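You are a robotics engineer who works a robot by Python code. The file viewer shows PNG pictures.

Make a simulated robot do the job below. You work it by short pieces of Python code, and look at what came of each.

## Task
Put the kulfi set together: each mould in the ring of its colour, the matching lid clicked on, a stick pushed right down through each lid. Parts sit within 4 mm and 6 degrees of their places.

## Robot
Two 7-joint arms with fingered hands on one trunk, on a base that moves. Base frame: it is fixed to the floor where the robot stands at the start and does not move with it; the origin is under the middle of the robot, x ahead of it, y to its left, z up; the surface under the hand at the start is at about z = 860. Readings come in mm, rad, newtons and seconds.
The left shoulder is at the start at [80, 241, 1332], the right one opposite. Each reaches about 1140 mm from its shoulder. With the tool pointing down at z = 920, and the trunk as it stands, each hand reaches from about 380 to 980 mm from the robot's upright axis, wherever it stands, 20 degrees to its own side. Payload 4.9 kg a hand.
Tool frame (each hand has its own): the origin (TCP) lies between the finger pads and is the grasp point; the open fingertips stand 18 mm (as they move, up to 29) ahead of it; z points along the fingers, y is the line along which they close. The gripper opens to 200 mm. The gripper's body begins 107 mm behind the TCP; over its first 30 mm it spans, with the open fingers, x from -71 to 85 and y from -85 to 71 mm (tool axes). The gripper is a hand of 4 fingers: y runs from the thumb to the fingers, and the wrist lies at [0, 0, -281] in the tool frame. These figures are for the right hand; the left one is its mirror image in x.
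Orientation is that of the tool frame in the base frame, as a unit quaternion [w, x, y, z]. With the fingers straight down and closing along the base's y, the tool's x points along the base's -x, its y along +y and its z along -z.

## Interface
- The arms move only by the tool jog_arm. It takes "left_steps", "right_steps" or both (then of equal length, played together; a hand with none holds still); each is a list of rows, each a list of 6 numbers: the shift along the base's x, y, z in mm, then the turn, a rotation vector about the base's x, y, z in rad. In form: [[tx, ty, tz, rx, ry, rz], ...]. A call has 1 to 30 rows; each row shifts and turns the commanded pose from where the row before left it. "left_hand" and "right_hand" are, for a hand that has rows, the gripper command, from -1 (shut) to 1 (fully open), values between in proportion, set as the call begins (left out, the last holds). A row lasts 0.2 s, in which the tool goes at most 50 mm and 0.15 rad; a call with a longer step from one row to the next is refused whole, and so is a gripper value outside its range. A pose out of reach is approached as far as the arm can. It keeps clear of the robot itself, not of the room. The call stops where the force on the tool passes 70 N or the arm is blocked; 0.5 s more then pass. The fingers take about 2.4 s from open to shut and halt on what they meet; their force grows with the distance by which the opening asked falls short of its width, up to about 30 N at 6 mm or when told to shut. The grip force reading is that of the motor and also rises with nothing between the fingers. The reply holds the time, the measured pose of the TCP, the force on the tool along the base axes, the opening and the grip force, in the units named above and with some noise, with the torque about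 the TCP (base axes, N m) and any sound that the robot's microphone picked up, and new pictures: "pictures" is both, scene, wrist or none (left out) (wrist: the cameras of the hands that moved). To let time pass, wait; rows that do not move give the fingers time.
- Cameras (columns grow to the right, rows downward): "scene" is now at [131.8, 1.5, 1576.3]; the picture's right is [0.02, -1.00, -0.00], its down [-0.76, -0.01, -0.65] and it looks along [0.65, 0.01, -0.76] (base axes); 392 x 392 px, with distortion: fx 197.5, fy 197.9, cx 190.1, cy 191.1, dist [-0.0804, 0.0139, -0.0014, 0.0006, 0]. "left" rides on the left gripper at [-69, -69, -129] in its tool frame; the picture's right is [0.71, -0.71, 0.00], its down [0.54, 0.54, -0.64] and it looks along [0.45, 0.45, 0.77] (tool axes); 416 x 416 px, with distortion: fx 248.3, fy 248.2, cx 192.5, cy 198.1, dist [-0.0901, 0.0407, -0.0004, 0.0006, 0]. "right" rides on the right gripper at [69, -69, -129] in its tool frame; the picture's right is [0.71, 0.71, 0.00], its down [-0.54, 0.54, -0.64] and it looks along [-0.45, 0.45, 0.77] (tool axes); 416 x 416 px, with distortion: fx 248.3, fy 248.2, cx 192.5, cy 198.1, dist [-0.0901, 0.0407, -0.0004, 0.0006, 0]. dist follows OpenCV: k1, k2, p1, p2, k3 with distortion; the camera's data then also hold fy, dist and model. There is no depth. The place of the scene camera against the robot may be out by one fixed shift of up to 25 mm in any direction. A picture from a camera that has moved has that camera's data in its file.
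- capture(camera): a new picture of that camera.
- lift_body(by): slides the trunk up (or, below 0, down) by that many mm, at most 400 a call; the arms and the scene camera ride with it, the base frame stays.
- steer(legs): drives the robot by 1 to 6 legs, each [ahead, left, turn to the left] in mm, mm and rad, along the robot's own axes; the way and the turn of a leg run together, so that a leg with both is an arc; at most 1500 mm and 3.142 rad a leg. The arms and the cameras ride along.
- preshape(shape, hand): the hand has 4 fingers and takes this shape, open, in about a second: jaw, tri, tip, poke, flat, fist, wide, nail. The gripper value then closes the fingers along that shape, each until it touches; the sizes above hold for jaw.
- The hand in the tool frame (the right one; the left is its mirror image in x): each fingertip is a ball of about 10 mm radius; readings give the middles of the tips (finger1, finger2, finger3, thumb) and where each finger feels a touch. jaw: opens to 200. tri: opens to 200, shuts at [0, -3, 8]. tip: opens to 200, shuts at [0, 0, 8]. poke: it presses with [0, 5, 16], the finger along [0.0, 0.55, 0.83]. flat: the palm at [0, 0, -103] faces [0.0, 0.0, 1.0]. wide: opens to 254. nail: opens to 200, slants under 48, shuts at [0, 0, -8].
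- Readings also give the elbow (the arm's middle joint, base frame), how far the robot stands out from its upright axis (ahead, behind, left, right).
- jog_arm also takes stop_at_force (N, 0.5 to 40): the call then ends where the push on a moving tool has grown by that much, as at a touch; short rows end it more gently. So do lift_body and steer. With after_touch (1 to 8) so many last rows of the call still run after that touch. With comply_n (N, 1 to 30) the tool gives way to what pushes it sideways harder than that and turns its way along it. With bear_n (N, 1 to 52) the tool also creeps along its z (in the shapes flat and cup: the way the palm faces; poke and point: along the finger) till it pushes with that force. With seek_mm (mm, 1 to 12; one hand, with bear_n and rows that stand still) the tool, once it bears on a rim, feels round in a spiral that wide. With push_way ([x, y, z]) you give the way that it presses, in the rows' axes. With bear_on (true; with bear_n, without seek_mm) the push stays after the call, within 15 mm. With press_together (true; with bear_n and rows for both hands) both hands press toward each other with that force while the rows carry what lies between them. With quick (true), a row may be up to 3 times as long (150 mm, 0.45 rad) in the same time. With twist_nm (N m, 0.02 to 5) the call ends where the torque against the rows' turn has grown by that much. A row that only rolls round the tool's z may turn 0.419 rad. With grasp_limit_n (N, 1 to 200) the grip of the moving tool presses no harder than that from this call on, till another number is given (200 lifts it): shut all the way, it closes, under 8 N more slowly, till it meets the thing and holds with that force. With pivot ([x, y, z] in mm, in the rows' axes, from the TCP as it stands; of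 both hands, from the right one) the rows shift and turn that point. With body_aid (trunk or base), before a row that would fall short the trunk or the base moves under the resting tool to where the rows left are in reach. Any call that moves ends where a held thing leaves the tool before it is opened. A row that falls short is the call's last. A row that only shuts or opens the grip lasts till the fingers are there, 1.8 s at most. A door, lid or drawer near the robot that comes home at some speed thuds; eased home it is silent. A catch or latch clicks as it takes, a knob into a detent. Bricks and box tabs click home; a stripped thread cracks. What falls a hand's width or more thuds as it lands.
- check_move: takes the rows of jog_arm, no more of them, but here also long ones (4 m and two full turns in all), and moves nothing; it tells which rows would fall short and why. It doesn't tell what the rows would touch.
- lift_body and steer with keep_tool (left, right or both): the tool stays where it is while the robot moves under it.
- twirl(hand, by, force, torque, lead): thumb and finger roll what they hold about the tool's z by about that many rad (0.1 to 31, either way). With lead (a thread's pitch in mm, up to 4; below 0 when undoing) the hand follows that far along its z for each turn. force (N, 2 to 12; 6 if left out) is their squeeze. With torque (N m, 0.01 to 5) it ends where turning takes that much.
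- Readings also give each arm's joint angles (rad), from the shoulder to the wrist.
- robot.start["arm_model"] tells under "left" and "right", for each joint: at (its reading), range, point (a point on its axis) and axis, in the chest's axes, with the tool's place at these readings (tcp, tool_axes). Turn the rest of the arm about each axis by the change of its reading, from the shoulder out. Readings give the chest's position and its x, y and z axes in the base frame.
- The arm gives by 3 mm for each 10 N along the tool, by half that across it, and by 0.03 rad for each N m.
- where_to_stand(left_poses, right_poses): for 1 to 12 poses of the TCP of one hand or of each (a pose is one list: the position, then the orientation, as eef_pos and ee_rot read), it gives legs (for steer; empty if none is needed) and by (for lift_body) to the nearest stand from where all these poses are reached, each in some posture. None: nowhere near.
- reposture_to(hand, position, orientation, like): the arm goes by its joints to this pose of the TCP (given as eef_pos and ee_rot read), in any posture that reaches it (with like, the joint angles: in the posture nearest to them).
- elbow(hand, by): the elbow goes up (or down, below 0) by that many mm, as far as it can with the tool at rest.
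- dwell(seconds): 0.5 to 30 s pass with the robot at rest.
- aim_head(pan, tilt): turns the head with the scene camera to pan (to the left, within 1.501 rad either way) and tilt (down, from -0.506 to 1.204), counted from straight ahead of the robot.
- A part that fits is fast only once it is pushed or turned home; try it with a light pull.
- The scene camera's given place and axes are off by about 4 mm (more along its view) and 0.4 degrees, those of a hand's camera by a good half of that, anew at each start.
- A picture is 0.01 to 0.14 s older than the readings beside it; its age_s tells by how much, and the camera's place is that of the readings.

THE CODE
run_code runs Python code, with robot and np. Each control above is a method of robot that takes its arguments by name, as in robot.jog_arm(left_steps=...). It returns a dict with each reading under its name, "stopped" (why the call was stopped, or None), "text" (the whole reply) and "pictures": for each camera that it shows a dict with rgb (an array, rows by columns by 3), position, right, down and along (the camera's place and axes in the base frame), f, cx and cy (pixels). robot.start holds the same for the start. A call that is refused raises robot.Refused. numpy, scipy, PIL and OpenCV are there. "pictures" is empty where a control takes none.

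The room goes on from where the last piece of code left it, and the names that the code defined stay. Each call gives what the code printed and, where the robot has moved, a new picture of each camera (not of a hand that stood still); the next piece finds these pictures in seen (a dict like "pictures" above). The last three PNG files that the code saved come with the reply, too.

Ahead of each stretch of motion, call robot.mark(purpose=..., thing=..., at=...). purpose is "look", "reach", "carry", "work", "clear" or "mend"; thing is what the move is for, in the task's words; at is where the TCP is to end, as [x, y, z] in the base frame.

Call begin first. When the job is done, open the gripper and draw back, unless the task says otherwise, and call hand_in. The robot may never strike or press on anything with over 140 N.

Request:
begin()

```text
The code runs in /workdir/runs/start0.
time_s: 0.0
left_eef_pos: [532.7, 246.9, 1199.6]
left_ee_rot: [-0.001, 0.001, 1.0, 0.002]
left_force: [0.2, -1.4, -0.2]
left_moment: [0.0, -0.02, -0.03]
left_finger_gap: 200.0
left_gripper_force: 0.0
left_shape: jaw
left_fingertips: [[-110.9, 0.8, 8.0], [-0.3, 110.8, 8.3], [110.0, -0.2, 7.9], [0.0, -109.9, 7.9]]
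left_joint angles: [0.956, 1.457, -1.112, 2.182, 1.744, -2.011, 2.806]
left_elbow: [367.6, 582.4, 1297.7]
right_eef_pos: [598.0, -320.3, 1146.5]
right_ee_rot: [0.0, 0.0, 1.0, 0.001]
right_force: [-0.8, -0.9, 0.3]
right_moment: [-0.01, 0.0, -0.02]
right_finger_gap: 199.8
right_gripper_force: 0.0
right_shape: jaw
right_fingertips: [[108.7, 0.0, 8.0], [0.3, 108.6, 7.7], [-109.2, 0.4, 7.8], [-0.3, -110.4, 7.5]]
right_joint angles: [1.033, 1.367, -1.187, 2.025, 1.545, -2.002, -0.627]
right_elbow: [341.3, -598.6, 1256.8]
trunk travel left (down, up): [-350.0, 490.0]
robot x, y, heading: [-3.0, -0.9, -0.001]
stands out: [718.0, 300.0, 670.0, 691.0]
chest position: [6.7, -0.8, 1332.4]
chest axes: [[1.0, 0.0, -0.0043], [0.0, 1.0, 0.0002], [0.0043, -0.0002, 1.0]]
head pan, tilt: [0.019, 0.855]
at 0 s; pictures: scene, right, left
```

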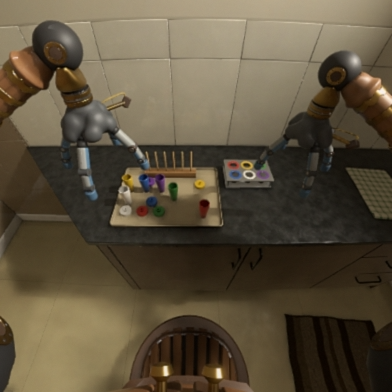

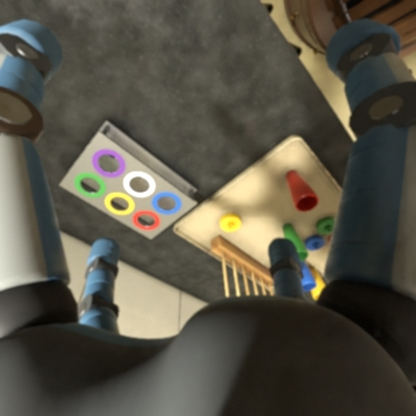

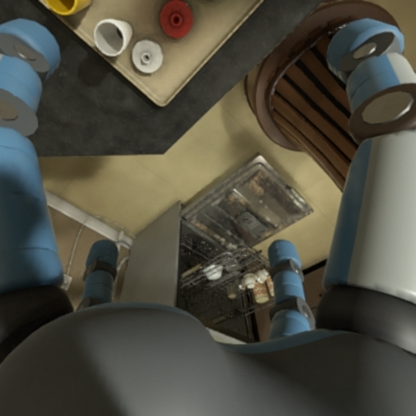

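```python
import numpy as np, cv2
from PIL import Image
s=robot.start
print(s.keys())
for k,v in s['pictures'].items():
    print(k,{a:(b if a!='rgb' else b.shape) for a,b in v.items()})
print(s['arm_model'])
def up(img,box=None,k=4,name='a.png'):
    if box is not None:
        x0,y0,x1,y1=box
        img=img[y0:y1,x0:x1]
    im=cv2.resize(img,None,fx=k,fy=k,interpolation=cv2.INTER_CUBIC)
    Image.fromarray(im).save(name)
up(s['pictures']['scene']['rgb'],(100,135,290,240),7,'a.png')
up(s['pictures']['right']['rgb'],(40,100,360,320),4,'b.png')
up(s['pictures']['left']['rgb'],(20,0,280,130),4,'c.png')
```

```text
dict_keys(['stopped', 'text', 'time_s', 'left_eef_pos', 'left_ee_rot', 'left_force', 'left_moment', 'left_finger_gap', 'left_gripper_force', 'left_shape', 'left_fingertips', 'left_joint angles', 'left_elbow', 'right_eef_pos', 'right_ee_rot', 'right_force', 'right_moment', 'right_finger_gap', 'right_gripper_force', 'right_shape', 'right_fingertips', 'right_joint angles', 'right_elbow', 'trunk travel left (down, up)', 'robot x, y, heading', 'stands out', 'chest position', 'chest axes', 'head pan, tilt', 'pictures', 'arm_model'])
scene {'position': array([1.3180e+02, 1.5000e+00, 1.5763e+03]), 'right': array([ 1.990e-02, -9.998e-01, -3.000e-04]), 'down': array([-0.7576, -0.0149, -0.6526]), 'along': array([ 0.6524,  0.0132, -0.7577]), 'f': 197.5, 'cx': 190.1, 'cy': 191.1, 'fy': 197.9, 'dist': array([-0.0804,  0.0139, -0.0014,  0.0006,  0.    ]), 'model': 'radial', 'age_s': 0.038, 'rgb': (392, 392, 3)}
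right {'position': array([ 528.2, -389.8, 1274.6]), 'right': array([-0.7059,  0.7084,  0.0009]), 'down': array([0.5436, 0.541 , 0.6418]), 'along': array([ 0.4542,  0.4535, -0.7669]), 'f': 248.3, 'cx': 192.5, 'cy': 198.1, 'fy': 248.2, 'dist': array([-0.0901,  0.0407, -0.0004,  0.0006,  0.    ]), 'model': 'radial', 'age_s': 0.021, 'rgb': (416, 416, 3)}
left {'position': array([ 603.2,  175.3, 1326.6]), 'right': array([-7.072e-01, -7.070e-01, -3.000e-04]), 'down': array([-0.5408,  0.5407,  0.6444]), 'along': array([-0.4554,  0.4558, -0.7648]), 'f': 248.3, 'cx': 192.5, 'cy': 198.1, 'fy': 248.2, 'dist': array([-0.0901,  0.0407, -0.0004,  0.0006,  0.    ]), 'model': 'radial', 'age_s': 0.042, 'rgb': (416, 416, 3)}
{'left': {'at': [0.95627, 1.45683, -1.11177, 2.18184, 1.74411, -2.01044, 2.80719], 'range': [[-1.8675, 1.8675], [-1.15192, 2.16421], [-2.56563, 2.56563], [0.03491, 2.56563], [-2.86234, 2.86234], [-2.00713, 2.00713], [-3.00197, 3.00197]], 'point': [[73.8, 241.3, 110.7], [74.3, 241.2, 0.4], [151.2, 350.1, -14.5], [362.1, 584.6, -31.1], [438.4, 487.8, 32.1], [520.7, 247.7, 152.0], [521.2, 247.8, 82.0]], 'axis': [[-0.0043, 0.0002, 1.0], [0.8171, -0.5765, 0.0036], [-0.5733, -0.8117, 0.1114], [0.307, -0.3389, -0.8893], [-0.2933, 0.8553, -0.4272], [-0.9448, -0.3276, -0.0074], [-0.0075, -0.0008, 1.0]], 'slides': [False, False, False, False, False, False, False], 'tcp': [522.8, 247.9, -128.7], 'tool_axes': [[-1.0, 0.0005, -0.0075], [0.0005, 1.0, 0.0008], [0.0075, 0.0008, -1.0]]}, 'right': {'at': [1.03393, 1.36677, -1.18613, 2.02528, 1.54444, -2.00172, -0.6257], 'range': [[-1.8675, 1.8675], [-1.15192, 2.16421], [-2.56563, 2.56563], [0.03491, 2.56563], [-2.86234, 2.86234], [-2.00713, 2.00713], [-3.00197, 3.00197]], 'point': [[73.8, -240.6, 110.8], [74.3, -240.6, 0.5], [141.6, -353.6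, -26.3], [333.2, -600.1, -73.7], [436.9, -526.6, -18.7], [585.4, -319.9, 99.5], [585.9, -319.9, 29.5]], 'axis': [[0.0043, -0.0002, -1.0], [-0.8593, -0.5114, -0.0036], [0.5016, -0.8416, -0.2003], [-0.2304, -0.3531, 0.9068], [0.529, 0.7367, 0.4213], [0.8104, -0.5858, 0.0068], [0.0078, -0.0008, -1.0]], 'slides': [False, False, False, False, False, False, False], 'tcp': [587.6, -320.1, -181.2], 'tool_axes': [[-1.0, 0.0002, -0.0078], [0.0002, 1.0, -0.0008], [0.0078, -0.0008, -1.0]]}}
at 0 s; pictures: a.png, b.png, c.png
```

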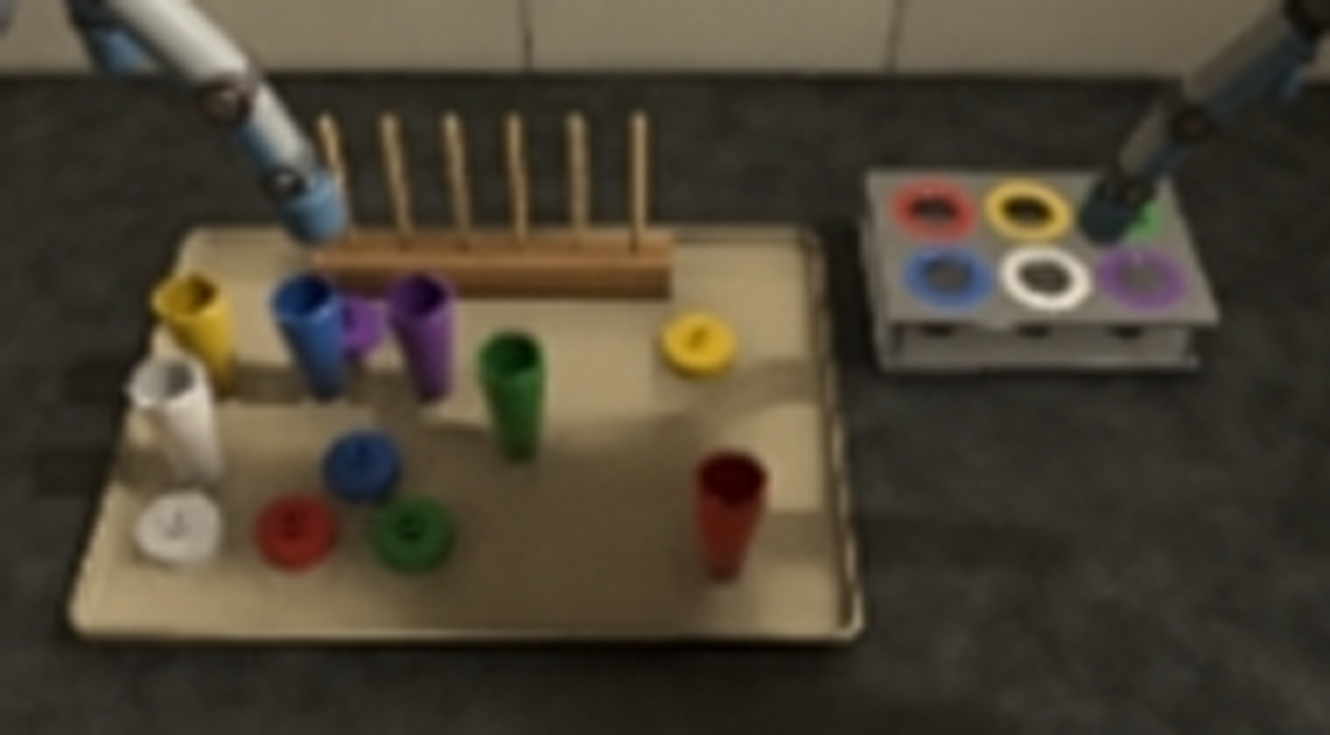

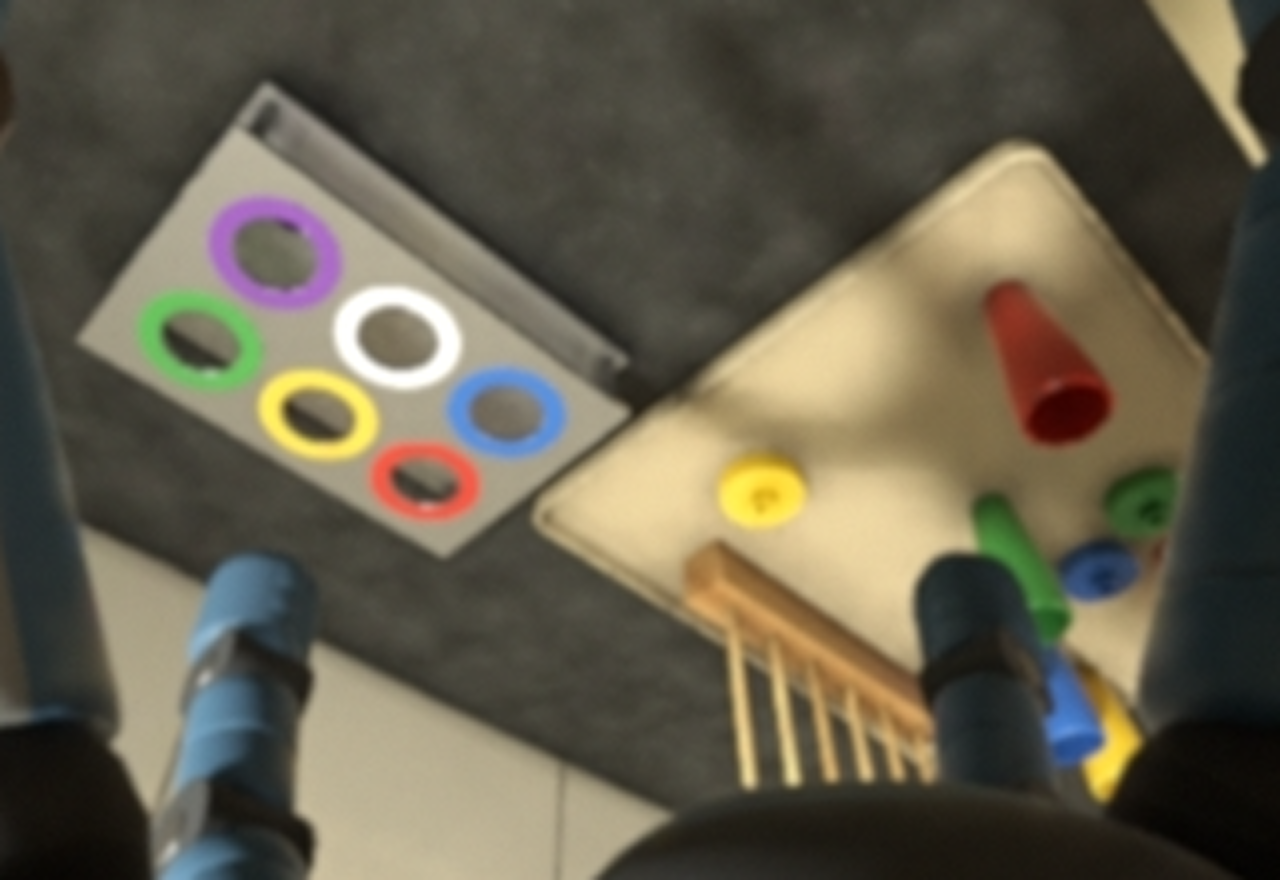

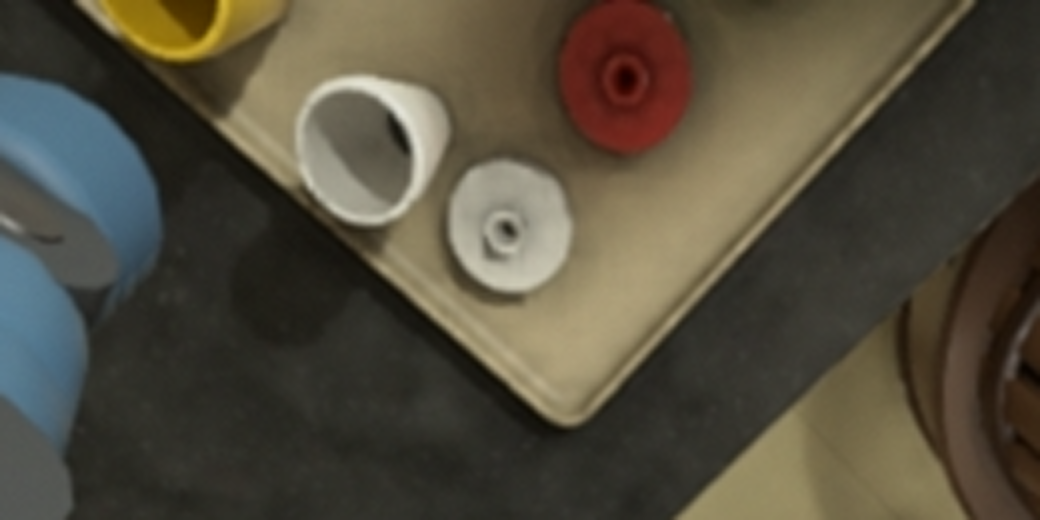

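```python
from scipy.spatial.transform import Rotation as Rot
from scipy.optimize import least_squares
def K_(c): return np.array([[c['f'],0,c['cx']],[0,c['fy'],c['cy']],[0,0,1.]])
def Rc(c):
    R=np.array([c['right'],c['down'],c['along']],float)
    u,_,vt=np.linalg.svd(R); return u@vt
def proj(c,P):
    P=np.atleast_2d(np.array(P,float))
    q=(P-c['position'])@Rc(c).T
    x=q[:,0]/q[:,2];y=q[:,1]/q[:,2]
    k1,k2,p1,p2,k3=c['dist']; r2=x*x+y*y
    d=1+k1*r2+k2*r2*r2+k3*r2**3
    xd=x*d+2*p1*x*y+p2*(r2+2*x*x); yd=y*d+p1*(r2+2*y*y)+2*p2*x*y
    return np.c_[c['f']*xd+c['cx'],c['fy']*yd+c['cy']]
def ray(c,uv):
    uv=np.array(uv,float).reshape(-1,1,2)
    n=cv2.undistortPointsIter(uv,K_(c),np.array(c['dist'],float),None,None,(cv2.TERM_CRITERIA_COUNT|cv2.TERM_CRITERIA_EPS,50,1e-10)).reshape(-1,2)
    d=np.c_[n,np.ones(len(n))]@Rc(c)
    return d/np.linalg.norm(d,axis=1,keepdims=True)
def onz(c,uv,z):
    d=ray(c,uv); t=(z-c['position'][2])/d[:,2]
    return c['position']+d*t[:,None]
def tri(obs):
    A=np.zeros((3,3));b=np.zeros(3)
    for c,uv in obs:
        d=ray(c,uv)[0];M=np.eye(3)-np.outer(d,d);A+=M;b+=M@c['position']
    P=np.linalg.solve(A,b)
    res=[np.linalg.norm(np.cross(P-c['position'],ray(c,uv)[0])) for c,uv in obs]
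    return P,np.round(res,1)
def cap(cam,n=6):
    ims=[];cs=[]
    for i in range(n):
        r=robot.capture(camera=cam); c=r['pictures'][cam]; ims.append(c['rgb'].astype(float)); cs.append(c)
    c=dict(cs[-1]); 
    for k in ['position','right','down','along']: c[k]=np.mean([x[k] for x in cs],axis=0)
    c['f32']=np.mean(ims,0); c['rgb']=np.clip(c['f32']+.5,0,255).astype(np.uint8)
    return c
r=robot.capture(camera='scene'); print(r.keys(), r['text'])
S0=cap('scene',10);R0=cap('right',10);L0=cap('left',10)
print(S0['position'],R0['position'],L0['position'])
def upg(img,box,k,name,gamma=1.0,grid=10):
    x0,y0,x1,y1=box
    im=img[y0:y1,x0:x1].astype(np.float32)
    im=cv2.resize(im,None,fx=k,fy=k,interpolation=cv2.INTER_CUBIC)
    im=(np.clip(im/255,0,1)**gamma*255).astype(np.uint8).copy()
    if grid:
        for x in range((x0//grid+1)*grid,x1,grid):
            X=int((x-x0+.5)*k); cv2.line(im,(X,0),(X,8),(0,255,255),1); cv2.putText(im,str(x),(X-12,20),0,0.4,(0,255,255),1)
        for y in range((y0//grid+1)*grid,y1,grid):
            Y=int((y-y0+.5)*k); cv2.line(im,(0,Y),(8,Y),(0,255,255),1); cv2.putText(im,str(y),(10,Y+4),0,0.4,(0,255,255),1)
    Image.fromarray(im).save(name); return im
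upg(S0['f32'],(105,140,225,230),10,'a.png',0.7)
upg(S0['f32'],(210,145,290,200),14,'b.png',0.7)
upg(R0['f32'],(160,120,350,310),6,'c.png',0.8)
```

```text
dict_keys(['stopped', 'text', 'taken', 'pictures']) taken
[1.3180e+02 1.5000e+00 1.5763e+03] [ 528.2 -389.8 1274.6] [ 603.2  175.3 1326.6]
at 0 s; pictures: a.png, b.png, c.png
```

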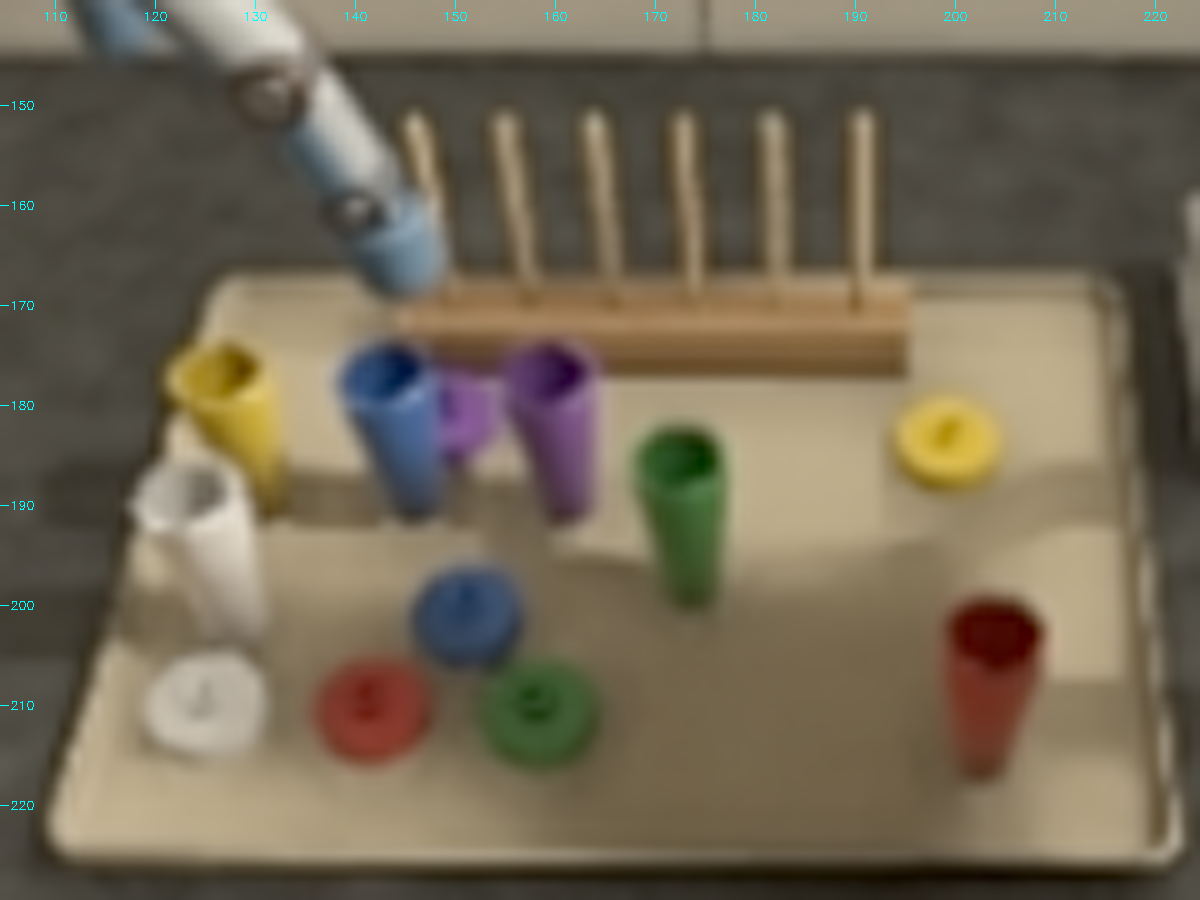

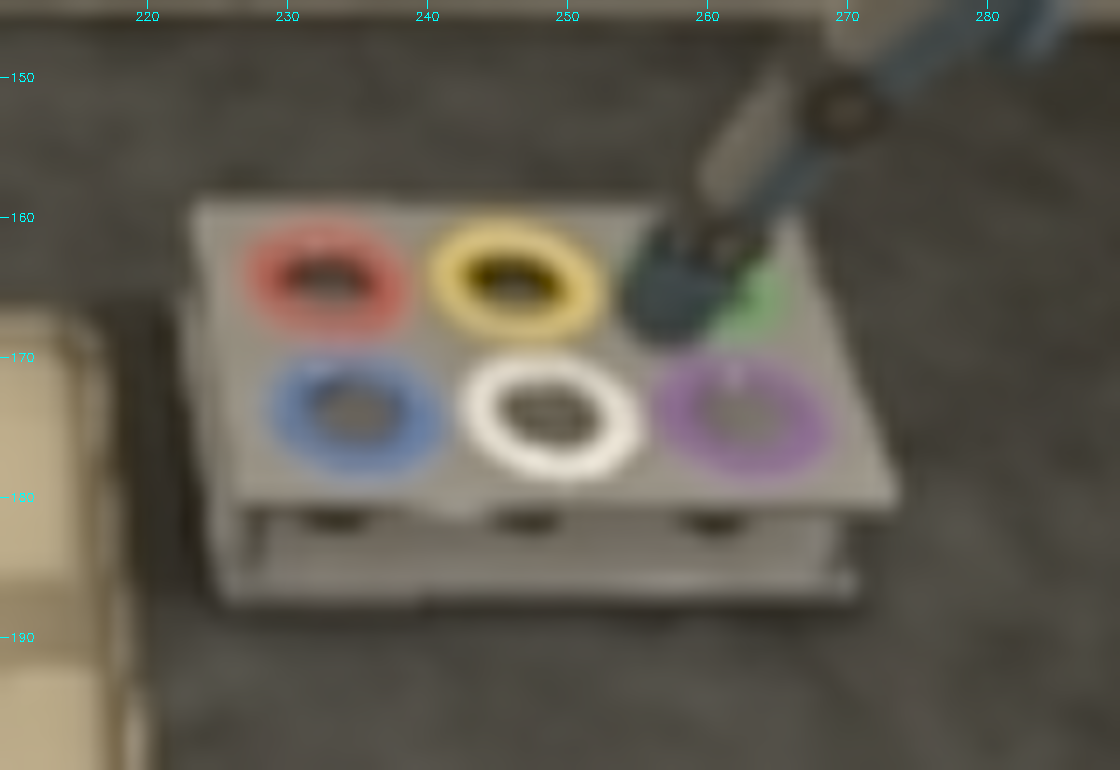

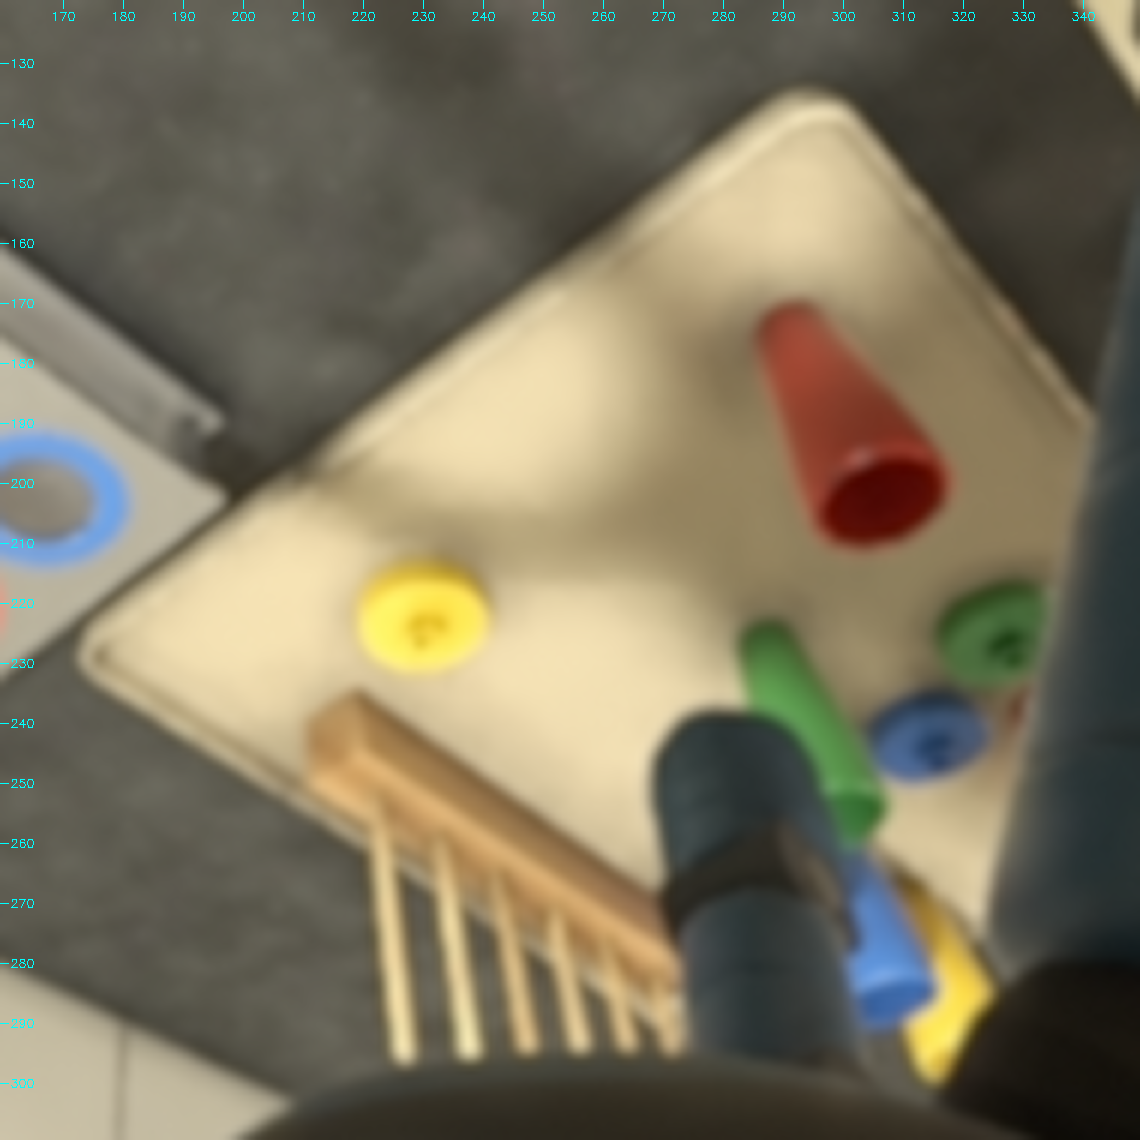

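```python
upg(R0['f32'],(50,110,210,250),7,'a.png',0.9)
upg(L0['f32'],(30,0,210,115),7,'b.png',0.8)
def px(X,Y,box,k): return (X/k+box[0]-.5,Y/k+box[1]-.5)
sb=((210,145),14); sa=((105,140),10); rc=((160,120),6); rb=((40,100),4); lc=((20,0),4)
obs={
'ring_red':[(S0,px(329,283,*sb)),(R0,px(425,481,*rb))],
'ring_yel':[(S0,px(516,283,*sb)),(R0,px(318,414,*rb))],
'ring_blu':[(S0,px(357,416,*sb)),(R0,px(507,412,*rb))],
'ring_whi':[(S0,px(551,416,*sb)),(R0,px(398,337,*rb))],
'ring_pur':[(S0,px(743,416,*sb)),(R0,px(275,253,*rb))],
'm_red_top':[(S0,px(995,634,*sa)),(R0,px(882,497,*rc))],
'l_yel_top':[(S0,px(947,432,*sa)),(R0,px(428,630,*rc))],
'l_grn_top':[(S0,px(538,703,*sa)),(R0,px(1008,650,*rc))],
'l_blu_top':[(S0,px(465,602,*sa)),(R0,px(935,748,*rc))],
'm_whi_top':[(S0,px(186,497,*sa)),(L0,px(361,151,*lc))],
'l_whi_top':[(S0,px(205,695,*sa)),(L0,px(505,231,*lc))],
'l_red_top':[(S0,px(369,698,*sa)),(L0,px(626,78,*lc))],
}
for k,v in obs.items():
    P,res=tri(v); print(k,P.round(1),res)
```

```text
ring_red [ 863.3 -198.3  915.4] [10.7 10.7]
ring_yel [ 862.9 -265.   917.1] [11. 11.]
ring_blu [ 795.1 -200.   917.3] [10.4 10.4]
ring_whi [ 794.4 -265.8  919.6] [10.5 10.5]
ring_pur [ 793.6 -331.1  922.4] [10.4 10.4]
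m_red_top [592.8 -47.1 957.6] [10. 10.]
l_yel_top [766.6 -32.  883.6] [11.9 11.9]
l_grn_top [609.5 143.7 882. ] [9.9 9.9]
l_blu_top [661.4 182.7 881.2] [12. 12.]
m_whi_top [646.1 276.5 984.6] [5. 5.]
l_whi_top [601.6 279.3 910.5] [2.9 2.9]
l_red_top [602.1 210.7 910.7] [2.3 2.3]
at 0 s; pictures: a.png, b.png
```

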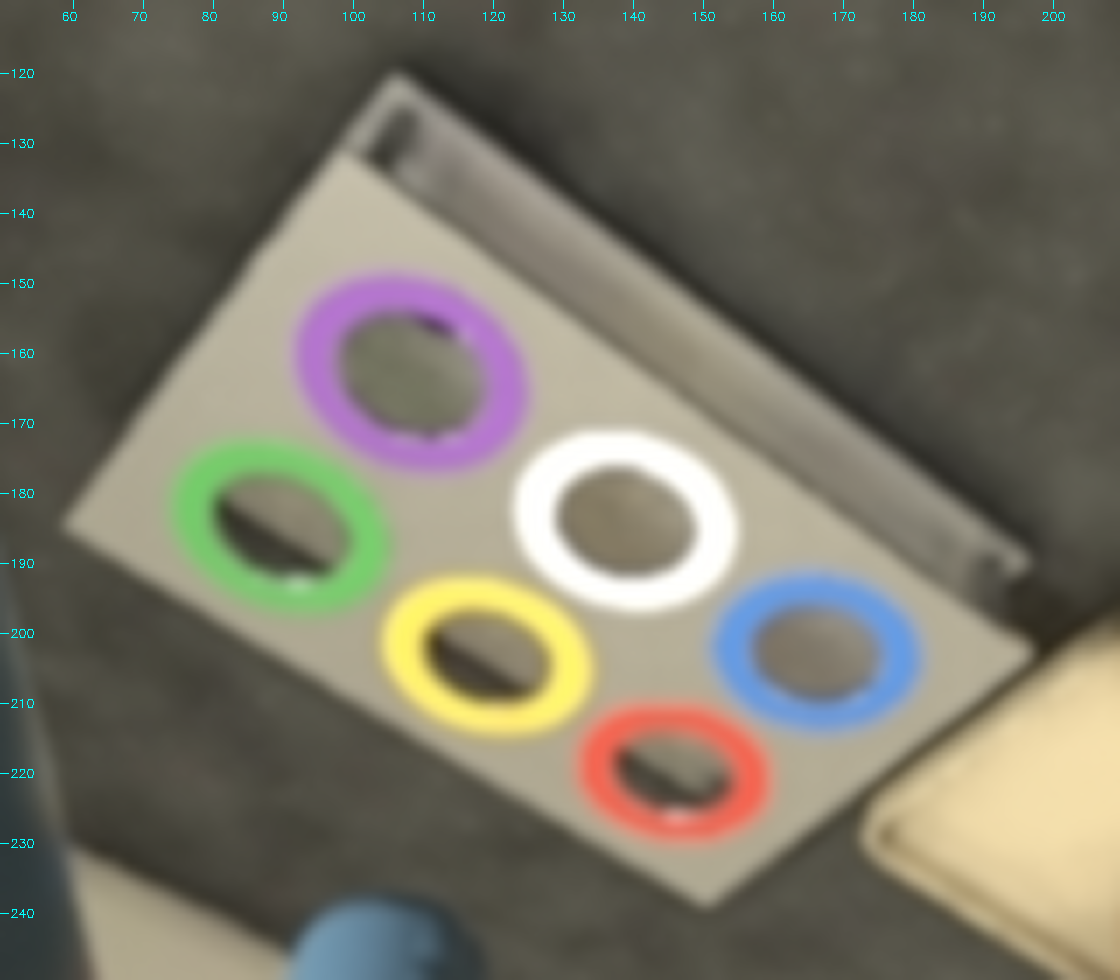

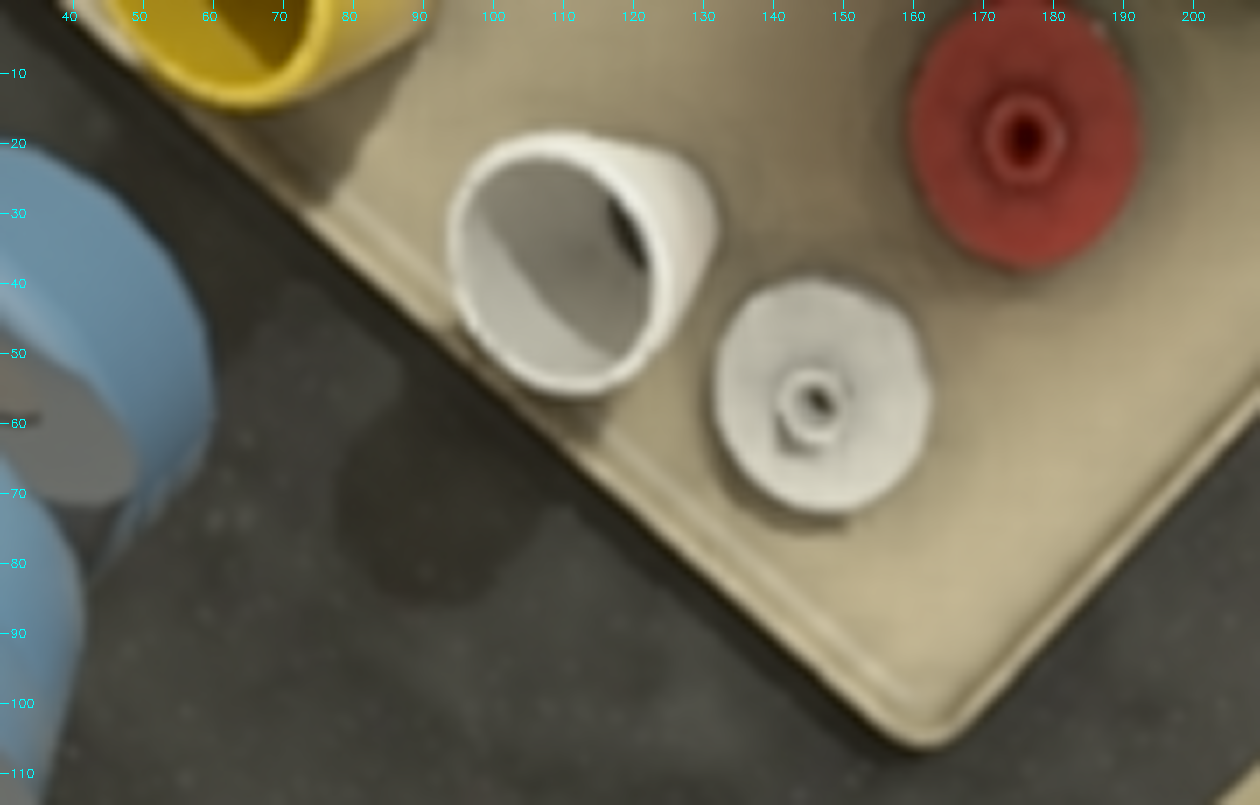

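```python
import time
ra=((50,110),7); lb=((30,0),7)
obs={
'ring_red':[('S',px(329,283,*sb)),('R',px(674,773,*ra))],
'ring_yel':[('S',px(516,283,*sb)),('R',px(487,656,*ra))],
'ring_blu':[('S',px(357,416,*sb)),('R',px(816,653,*ra))],
'ring_whi':[('S',px(551,416,*sb)),('R',px(626,521,*ra))],
'ring_pur':[('S',px(743,416,*sb)),('R',px(412,373,*ra))],
'st_FL':[('S',px(190,203,*sb)),('R',px(708,909,*ra))],
'st_NR':[('S',px(903,503,*sb)),('R',px(342,150,*ra))],
'st_NL':[('S',px(228,500,*sb)),('R',px(1038,650,*ra))],
'm_red_top':[('S',px(995,634,*sa)),('R',px(882,497,*rc))],
'l_yel_top':[('S',px(947,432,*sa)),('R',px(428,630,*rc))],
'l_grn_top':[('S',px(538,703,*sa)),('R',px(1008,650,*rc))],
'l_blu_top':[('S',px(465,602,*sa)),('R',px(935,748,*rc))],
'm_whi_top':[('S',px(186,497,*sa)),('L',px(559,264,*lb))],
'l_whi_top':[('S',px(205,695,*sa)),('L',px(815,404,*lb))],
'l_red_top':[('S',px(369,698,*sa)),('L',px(1025,138,*lb))],
}
cams={'S':S0,'R':R0,'L':L0}
def adj(c,dp,dr):
    c=dict(c); c['position']=c['position']+dp; R=Rot.from_rotvec(dr).as_matrix()
    for k in ['right','down','along']: c[k]=R@c[k]
    return c
names=list(obs); P0=np.array([tri([(cams[a],uv) for a,uv in obs[k]])[0] for k in names])
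def f(x):
    cs={k:adj(cams[k],x[6*i:6*i+3],x[6*i+3:6*i+6]) for i,k in enumerate('SRL')}
    P=x[18:].reshape(-1,3); r=[]
    for k,p in zip(names,P):
        for a,uv in obs[k]: r+=list((proj(cs[a],p)[0]-uv)/0.3)
    r+=list(x[0:3]/15)+list(x[3:6]/0.005)+list(x[6:9]/2)+list(x[9:12]/0.003)+list(x[12:15]/2)+list(x[15:18]/0.003)
    z=P[:8,2]; r+=list((z-z.mean())/0.5)
    z=P[[9,10,11,13,14],2]; r+=list((z-z.mean())/0.5)
    r+=[(P[8,2]-P[12,2])/0.5]
    return np.array(r)
sol=least_squares(f,np.r_[np.zeros(18),P0.ravel()]); x=sol.x
print(sol.cost, x[:18].round(4))
for k,p in zip(names,x[18:].reshape(-1,3)): print(k,p.round(1))
S0a=adj(S0,x[:3],x[3:6]);R0a=adj(R0,x[6:9],x[9:12]);L0a=adj(L0,x[12:15],x[15:18])
print('counter edge',onz(S0a,[(90,243),(200,244),(380,243),(28,147),(200,146)],860).round())
print('cab floor',onz(S0a,[(140,289),(300,289)],0).round())
print('base',onz(S0a,[(190,316),(130,380),(250,380)],300).round())
print('dishwasher',onz(L0a,[(258,153),(313,210),(180,205),(245,255)],150).round())
print('counter L',onz(L0a,[(163,153),(45,155),(310,10)],860).round())
print('tray',onz(S0a,[px(50,860,*sa),px(1185,860,*sa),px(1122,272,*sa),px(215,272,*sa)],870).round())
```

```text
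10.951227466438366 [-6.62950e+00 -6.47680e+00 -1.81402e+01  7.00000e-04  2.60000e-03
  3.00000e-04  4.47300e-01 -9.90000e-02  5.15100e-01  1.80000e-03
 -2.00000e-04 -1.40000e-03 -3.29400e-01  2.14100e-01 -1.92600e-01
 -5.00000e-04 -2.00000e-04  6.00000e-04]
ring_red [ 857.1 -200.   908.5]
ring_yel [ 857.8 -266.4  908.5]
ring_blu [ 791.1 -201.1  908.5]
ring_whi [ 791.7 -267.   908.5]
ring_pur [ 792.5 -333.   908.5]
st_FL [ 898.5 -154.3  908.6]
st_NR [ 752.9 -377.7  908.5]
st_NL [ 747.5 -156.6  908.3]
m_red_top [586.8 -48.1 950.8]
l_yel_top [759.4 -34.9 877.5]
l_grn_top [603.2 140.2 877.6]
l_blu_top [653.9 177.2 877.5]
m_whi_top [651.5 281.4 950.7]
l_whi_top [601.8 283.9 877.6]
l_red_top [602.5 211.4 877.6]
counter edge [[ 450.  392.  860.]
 [ 459.  -35.  860.]
 [ 461. -763.  860.]
 [1060. 1018.  860.]
 [1068.  -43.  860.]]
cab floor [[ 495.  377.    0.]
 [ 506. -822.    0.]]
base [[ 289.    0.  300.]
 [  -2.  284.  300.]
 [  11. -294.  300.]]
dishwasher [[-122.  399.  150.]
 [-731.  387.  150.]
 [ -82.  972.  150.]
 [-793.  995.  150.]]
counter L [[459. 409. 860.]
 [642. 595. 860.]
 [466.  57. 860.]]
tray [[ 525.  331.  870.]
 [ 536. -128.  870.]
 [ 882. -126.  870.]
 [ 874.  344.  870.]]
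at 0 s; pictures: none, as the robot has not moved
```

```python
print('mat',onz(S0a,[(286,315),(372,320),(288,390)],0).round())
def Ryaw(deg):
    return Rot.from_euler('z',deg,degrees=True)*Rot.from_quat([0,1,0,0])
def wxyz(R):
    q=R.as_quat(); return [q[3],q[0],q[1],q[2]]
def fromq(q): return Rot.from_quat([q[1],q[2],q[3],q[0]])
Q=wxyz(Ryaw(-135)); print(Q, Ryaw(-135).apply([-69,-69,-129]))
pts={'m_yel':px(217,372,*sa),'m_blu':px(388,372,*sa),'m_pur':px(550,372,*sa),'m_grn':px(680,457,*sa),'m_red':px(995,634,*sa),'m_whi':px(186,497,*sa)}
for k,v in pts.items(): print(k,onz(S0a,v,950.7).round(1))
pts={'l_pur':px(443,408,*sa)}
for k,v in pts.items(): print(k,onz(S0a,v,877.5).round(1))
for X,Y in [(855,300),(775,300),(693,300),(612,300),(530,300)]: print('stick base',onz(S0a,px(X,Y,*sa),890).round(1))
print(tri([(S0a,px(855,302,*sa)),(R0a,px(377,800,*rc))]))
poses=[[857,-333,960],[857,-333,1100],[850,220,960],[850,220,1100],[602,284,880],[587,-48,940],[587,-48,1060],[730,285,940]]
print(robot.where_to_stand(left_poses=[list(p)+Q for p in poses]))
upg(S0['f32'],(0,200,392,392),3,'a.png',0.6,grid=20)
```

```text
mat [[  334.  -669.     0.]
 [  283. -1285.     0.]
 [  -66.  -581.     0.]]
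[np.float64(0.0), np.float64(0.9238795325112867), np.float64(0.38268343236508984), np.float64(0.0)] [-9.75807358e+01 -1.48769885e-14  1.29000000e+02]
m_yel [[722.4 286.6 950.7]]
m_blu [[723.6 211.1 950.7]]
m_pur [[724.8 140.3 950.7]]
m_grn [[676.3  80.  950.7]]
m_red [[586.7 -48.6 950.7]]
m_whi [[650.2 282.8 950.7]]
l_pur [[772.1 206.3 877.5]]
stick base [[837.   10.6 890. ]]
stick base [[836.2  50.  890. ]]
stick base [[835.5  90.3 890. ]]
stick base [[834.9 130.3 890. ]]
stick base [[834.2 170.9 890. ]]
(array([826.63482004,  10.28062628, 897.51837458]), array([0.6, 0.6]))
{'stopped': None, 'text': 'legs: [[150.0, -300.0, 0.0]]\nby: 0.0', 'legs': [[150.0, -300.0, 0.0]], 'by': 0.0, 'pictures': {}}
at 0 s; pictures: scene, a.png
```

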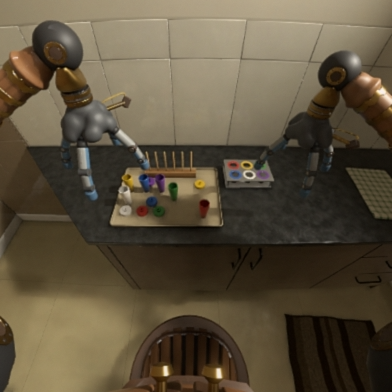

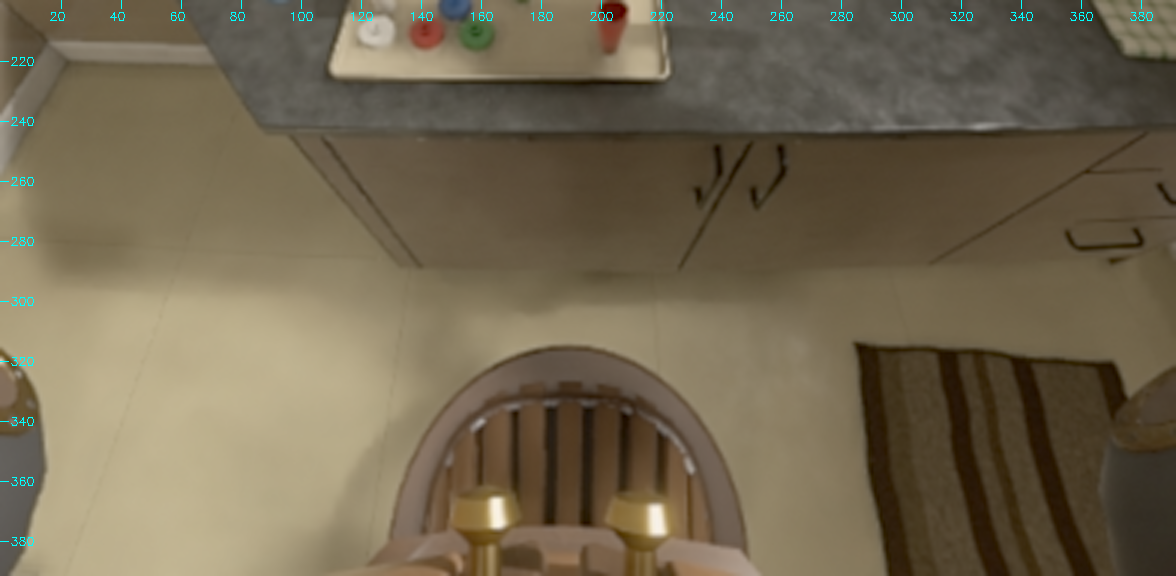

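```python
for sh in [(80,-240),(90,-260),(100,-260),(110,-270)]:
    ps=[[p[0]-sh[0]-3,p[1]-sh[1],p[2]]+list(map(float,Q)) for p in poses]
    print(sh,robot.where_to_stand(left_poses=ps)['text'].replace('\n',' '))
AM=robot.start['arm_model']['left']
def fk(q,chest):
    R=np.eye(3);t=np.zeros(3);pts=[]
    for i in range(7):
        a=np.array(AM['axis'][i]);a=a/np.linalg.norm(a);p=np.array(AM['point'][i])
        pts.append(R@p+t+chest)
        Ri=Rot.from_rotvec(a*(q[i]-AM['at'][i])).as_matrix()
        t=t+R@(p-Ri@p); R=R@Ri
    return R@np.array(AM['tcp'])+t+chest, R@np.array(AM['tool_axes']).T, pts
rng=np.array(AM['range'])
def ik(p,Rt,chest,q0):
    def f(q):
        P,R,_=fk(q,chest)
        return np.r_[P-p,200*Rot.from_matrix(R@Rt.as_matrix().T).as_rotvec(),0.3*(q-q0)]
    s=least_squares(f,np.clip(q0,rng[:,0]+1e-3,rng[:,1]-1e-3),bounds=(rng[:,0],rng[:,1]))
    return s.x,np.linalg.norm(s.fun[:6])
q0=np.array(AM['at']);q0[6]-=2.35
for p in poses:
    q,e=ik(np.array(p),Ryaw(-135),np.array([107,-260,1332.]),q0); print(p,q.round(2),round(e,1),fk(q,np.array([107,-260,1332.]))[2][3].round())
```

```text
(80, -240) legs: [[75.0, -75.0, 0.0]] by: 0.0
(90, -260) legs: [[75.0, 0.0, 0.0]] by: 0.0
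(100, -260) legs: [[75.0, 0.0, 0.0]] by: 0.0
(110, -270) legs: [[0.0, 0.0, -0.262]] by: 0.0
[857, -333, 960] [ 0.15  1.33 -1.44  1.23  1.31 -1.61  0.27] 0.0 [ 619.    7. 1234.]
[857, -333, 1100] [ 0.15  1.49 -1.35  1.25  1.43 -1.76  0.29] 0.0 [ 629.    6. 1309.]
[850, 220, 960] [ 1.01  1.33 -1.48  1.38  1.32 -1.62 -0.43] 0.0 [ 449.  327. 1231.]
[850, 220, 1100] [ 0.99  1.47 -1.33  1.4   1.42 -1.79 -0.41] 0.0 [ 460.  332. 1296.]
[602, 284, 880] [ 1.61  1.27 -1.76  1.97  1.23 -1.52 -0.39] 0.0 [ 207.  408. 1194.]
[587, -48, 940] [ 1.08  1.18 -1.68  2.32  1.21 -1.76  0.44] 0.0 [ 414.  324. 1159.]
[587, -48, 1060] [ 1.    1.27 -1.39  2.36  1.48 -1.91  0.53] 0.0 [ 449.  320. 1208.]
[730, 285, 940] [ 1.32  1.29 -1.55  1.68  1.29 -1.62 -0.44] 0.0 [ 328.  388. 1210.]
at 0 s; pictures: scene
```

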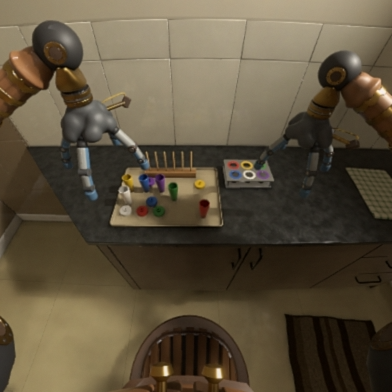

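```python
cur=np.array(robot.start['left_eef_pos'])
for sh in [(100,-260)]:
    for p in poses:
        t=np.array([p[0]-sh[0]-3,p[1]-sh[1],p[2]])
        r=robot.check_move(left_steps=[list(map(float,t-cur))+[0,0,-2.356]])
        print(p,r['text'][:300].replace('\n',' | '))
        print('   ',robot.where_to_stand(left_poses=[list(map(float,t))+list(map(float,Q))])['text'].replace('\n',' '))
```

```text
[857, -333, 960] every row is in reach | left fingertips at the last pose, as now bent (base frame): [[675.0, -150.0, 952.0], [831.0, -150.0, 952.0], [831.0, 6.0, 952.0], [675.0, 6.0, 952.0]]
    legs: [[75.0, 0.0, 0.0]] by: 0.0
[857, -333, 1100] every row is in reach | left fingertips at the last pose, as now bent (base frame): [[675.0, -150.0, 1092.0], [831.0, -150.0, 1092.0], [831.0, 6.0, 1092.0], [675.0, 6.0, 1092.0]]
    legs: [[75.0, 0.0, 0.0]] by: 0.0
[850, 220, 960] every row is in reach | left fingertips at the last pose, as now bent (base frame): [[668.0, 403.0, 952.0], [824.0, 403.0, 952.0], [824.0, 559.0, 952.0], [668.0, 559.0, 952.0]]
    legs: [[75.0, 0.0, 0.0]] by: 0.0
[850, 220, 1100] every row is in reach | left fingertips at the last pose, as now bent (base frame): [[668.0, 403.0, 1092.0], [824.0, 403.0, 1092.0], [824.0, 559.0, 1092.0], [668.0, 559.0, 1092.0]]
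    legs: [[0.0, 75.0, 0.0]] by: 0.0
[602, 284, 880] every row is in reach | left fingertips at the last pose, as now bent (base frame): [[420.0, 467.0, 872.0], [576.0, 467.0, 872.0], [576.0, 623.0, 872.0], [420.0, 623.0, 872.0]]
    legs: [] by: 0.0
[587, -48, 940] every row is in reach | left fingertips at the last pose, as now bent (base frame): [[405.0, 135.0, 932.0], [561.0, 135.0, 932.0], [561.0, 291.0, 932.0], [405.0, 291.0, 932.0]]
    legs: [] by: 0.0
[587, -48, 1060] every row is in reach | left fingertips at the last pose, as now bent (base frame): [[405.0, 135.0, 1052.0], [561.0, 135.0, 1052.0], [561.0, 291.0, 1052.0], [405.0, 291.0, 1052.0]]
    legs: [] by: 0.0
[730, 285, 940] every row is in reach | left fingertips at the last pose, as now bent (base frame): [[548.0, 468.0, 932.0], [704.0, 468.0, 932.0], [704.0, 624.0, 932.0], [548.0, 624.0, 932.0]]
    legs: [] by: 0.0
at 0 s; pictures: scene
```

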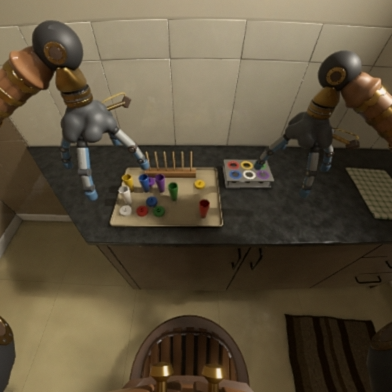

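```python
robot.mark(purpose='reach',thing='red mould',at=[633,-13,1200])
r=robot.steer(legs=[[100,-260,0]])
print(r['text'])
S1=cap('scene',8);R1=cap('right',8);L1=cap('left',8)
Image.fromarray(L1['rgb']).resize((832,832),Image.BICUBIC).save('a.png')
Image.fromarray(R1['rgb']).resize((832,832),Image.BICUBIC).save('b.png')
upg(S1['f32'],(30,140,240,270),6,'c.png',0.7)
```

```text
time_s: 2.5
left_eef_pos: [632.5, -13.4, 1198.8]
left_ee_rot: [-0.001, 0.002, 1.0, 0.002]
left_force: [0.1, -0.2, 0.2]
left_moment: [0.0, -0.03, 0.01]
left_finger_gap: 200.0
left_gripper_force: 0.0
left_shape: jaw
left_fingertips: [[-110.9, 0.8, 8.0], [-0.3, 110.8, 8.3], [110.0, -0.2, 7.9], [0.0, -109.9, 7.9]]
left_joint angles: [0.956, 1.457, -1.112, 2.182, 1.745, -2.011, 2.806]
left_elbow: [466.5, 323.7, 1298.4]
right_eef_pos: [695.8, -580.9, 1144.5]
right_ee_rot: [-0.001, 0.001, 1.0, 0.001]
right_force: [-0.9, 0.1, 0.3]
right_moment: [0.0, 0.03, 0.0]
right_finger_gap: 199.8
right_gripper_force: 0.1
right_shape: jaw
right_fingertips: [[108.7, 0.0, 8.0], [0.3, 108.6, 7.7], [-109.2, 0.4, 7.8], [-0.3, -110.4, 7.5]]
right_joint angles: [1.033, 1.367, -1.185, 2.025, 1.546, -2.002, -0.625]
right_elbow: [438.3, -861.8, 1255.2]
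trunk travel left (down, up): [-350.0, 490.0]
robot x, y, heading: [99.0, -259.4, -0.004]
stands out: [718.0, 300.0, 670.0, 692.0]
chest position: [105.2, -260.7, 1331.9]
chest axes: [[1.0, -0.0015, -0.0045], [0.0015, 1.0, 0.0005], [0.0045, -0.0005, 1.0]]
head pan, tilt: [0.019, 0.855]
at 3 s; pictures: scene, right, left, a.png, b.png, c.png
```

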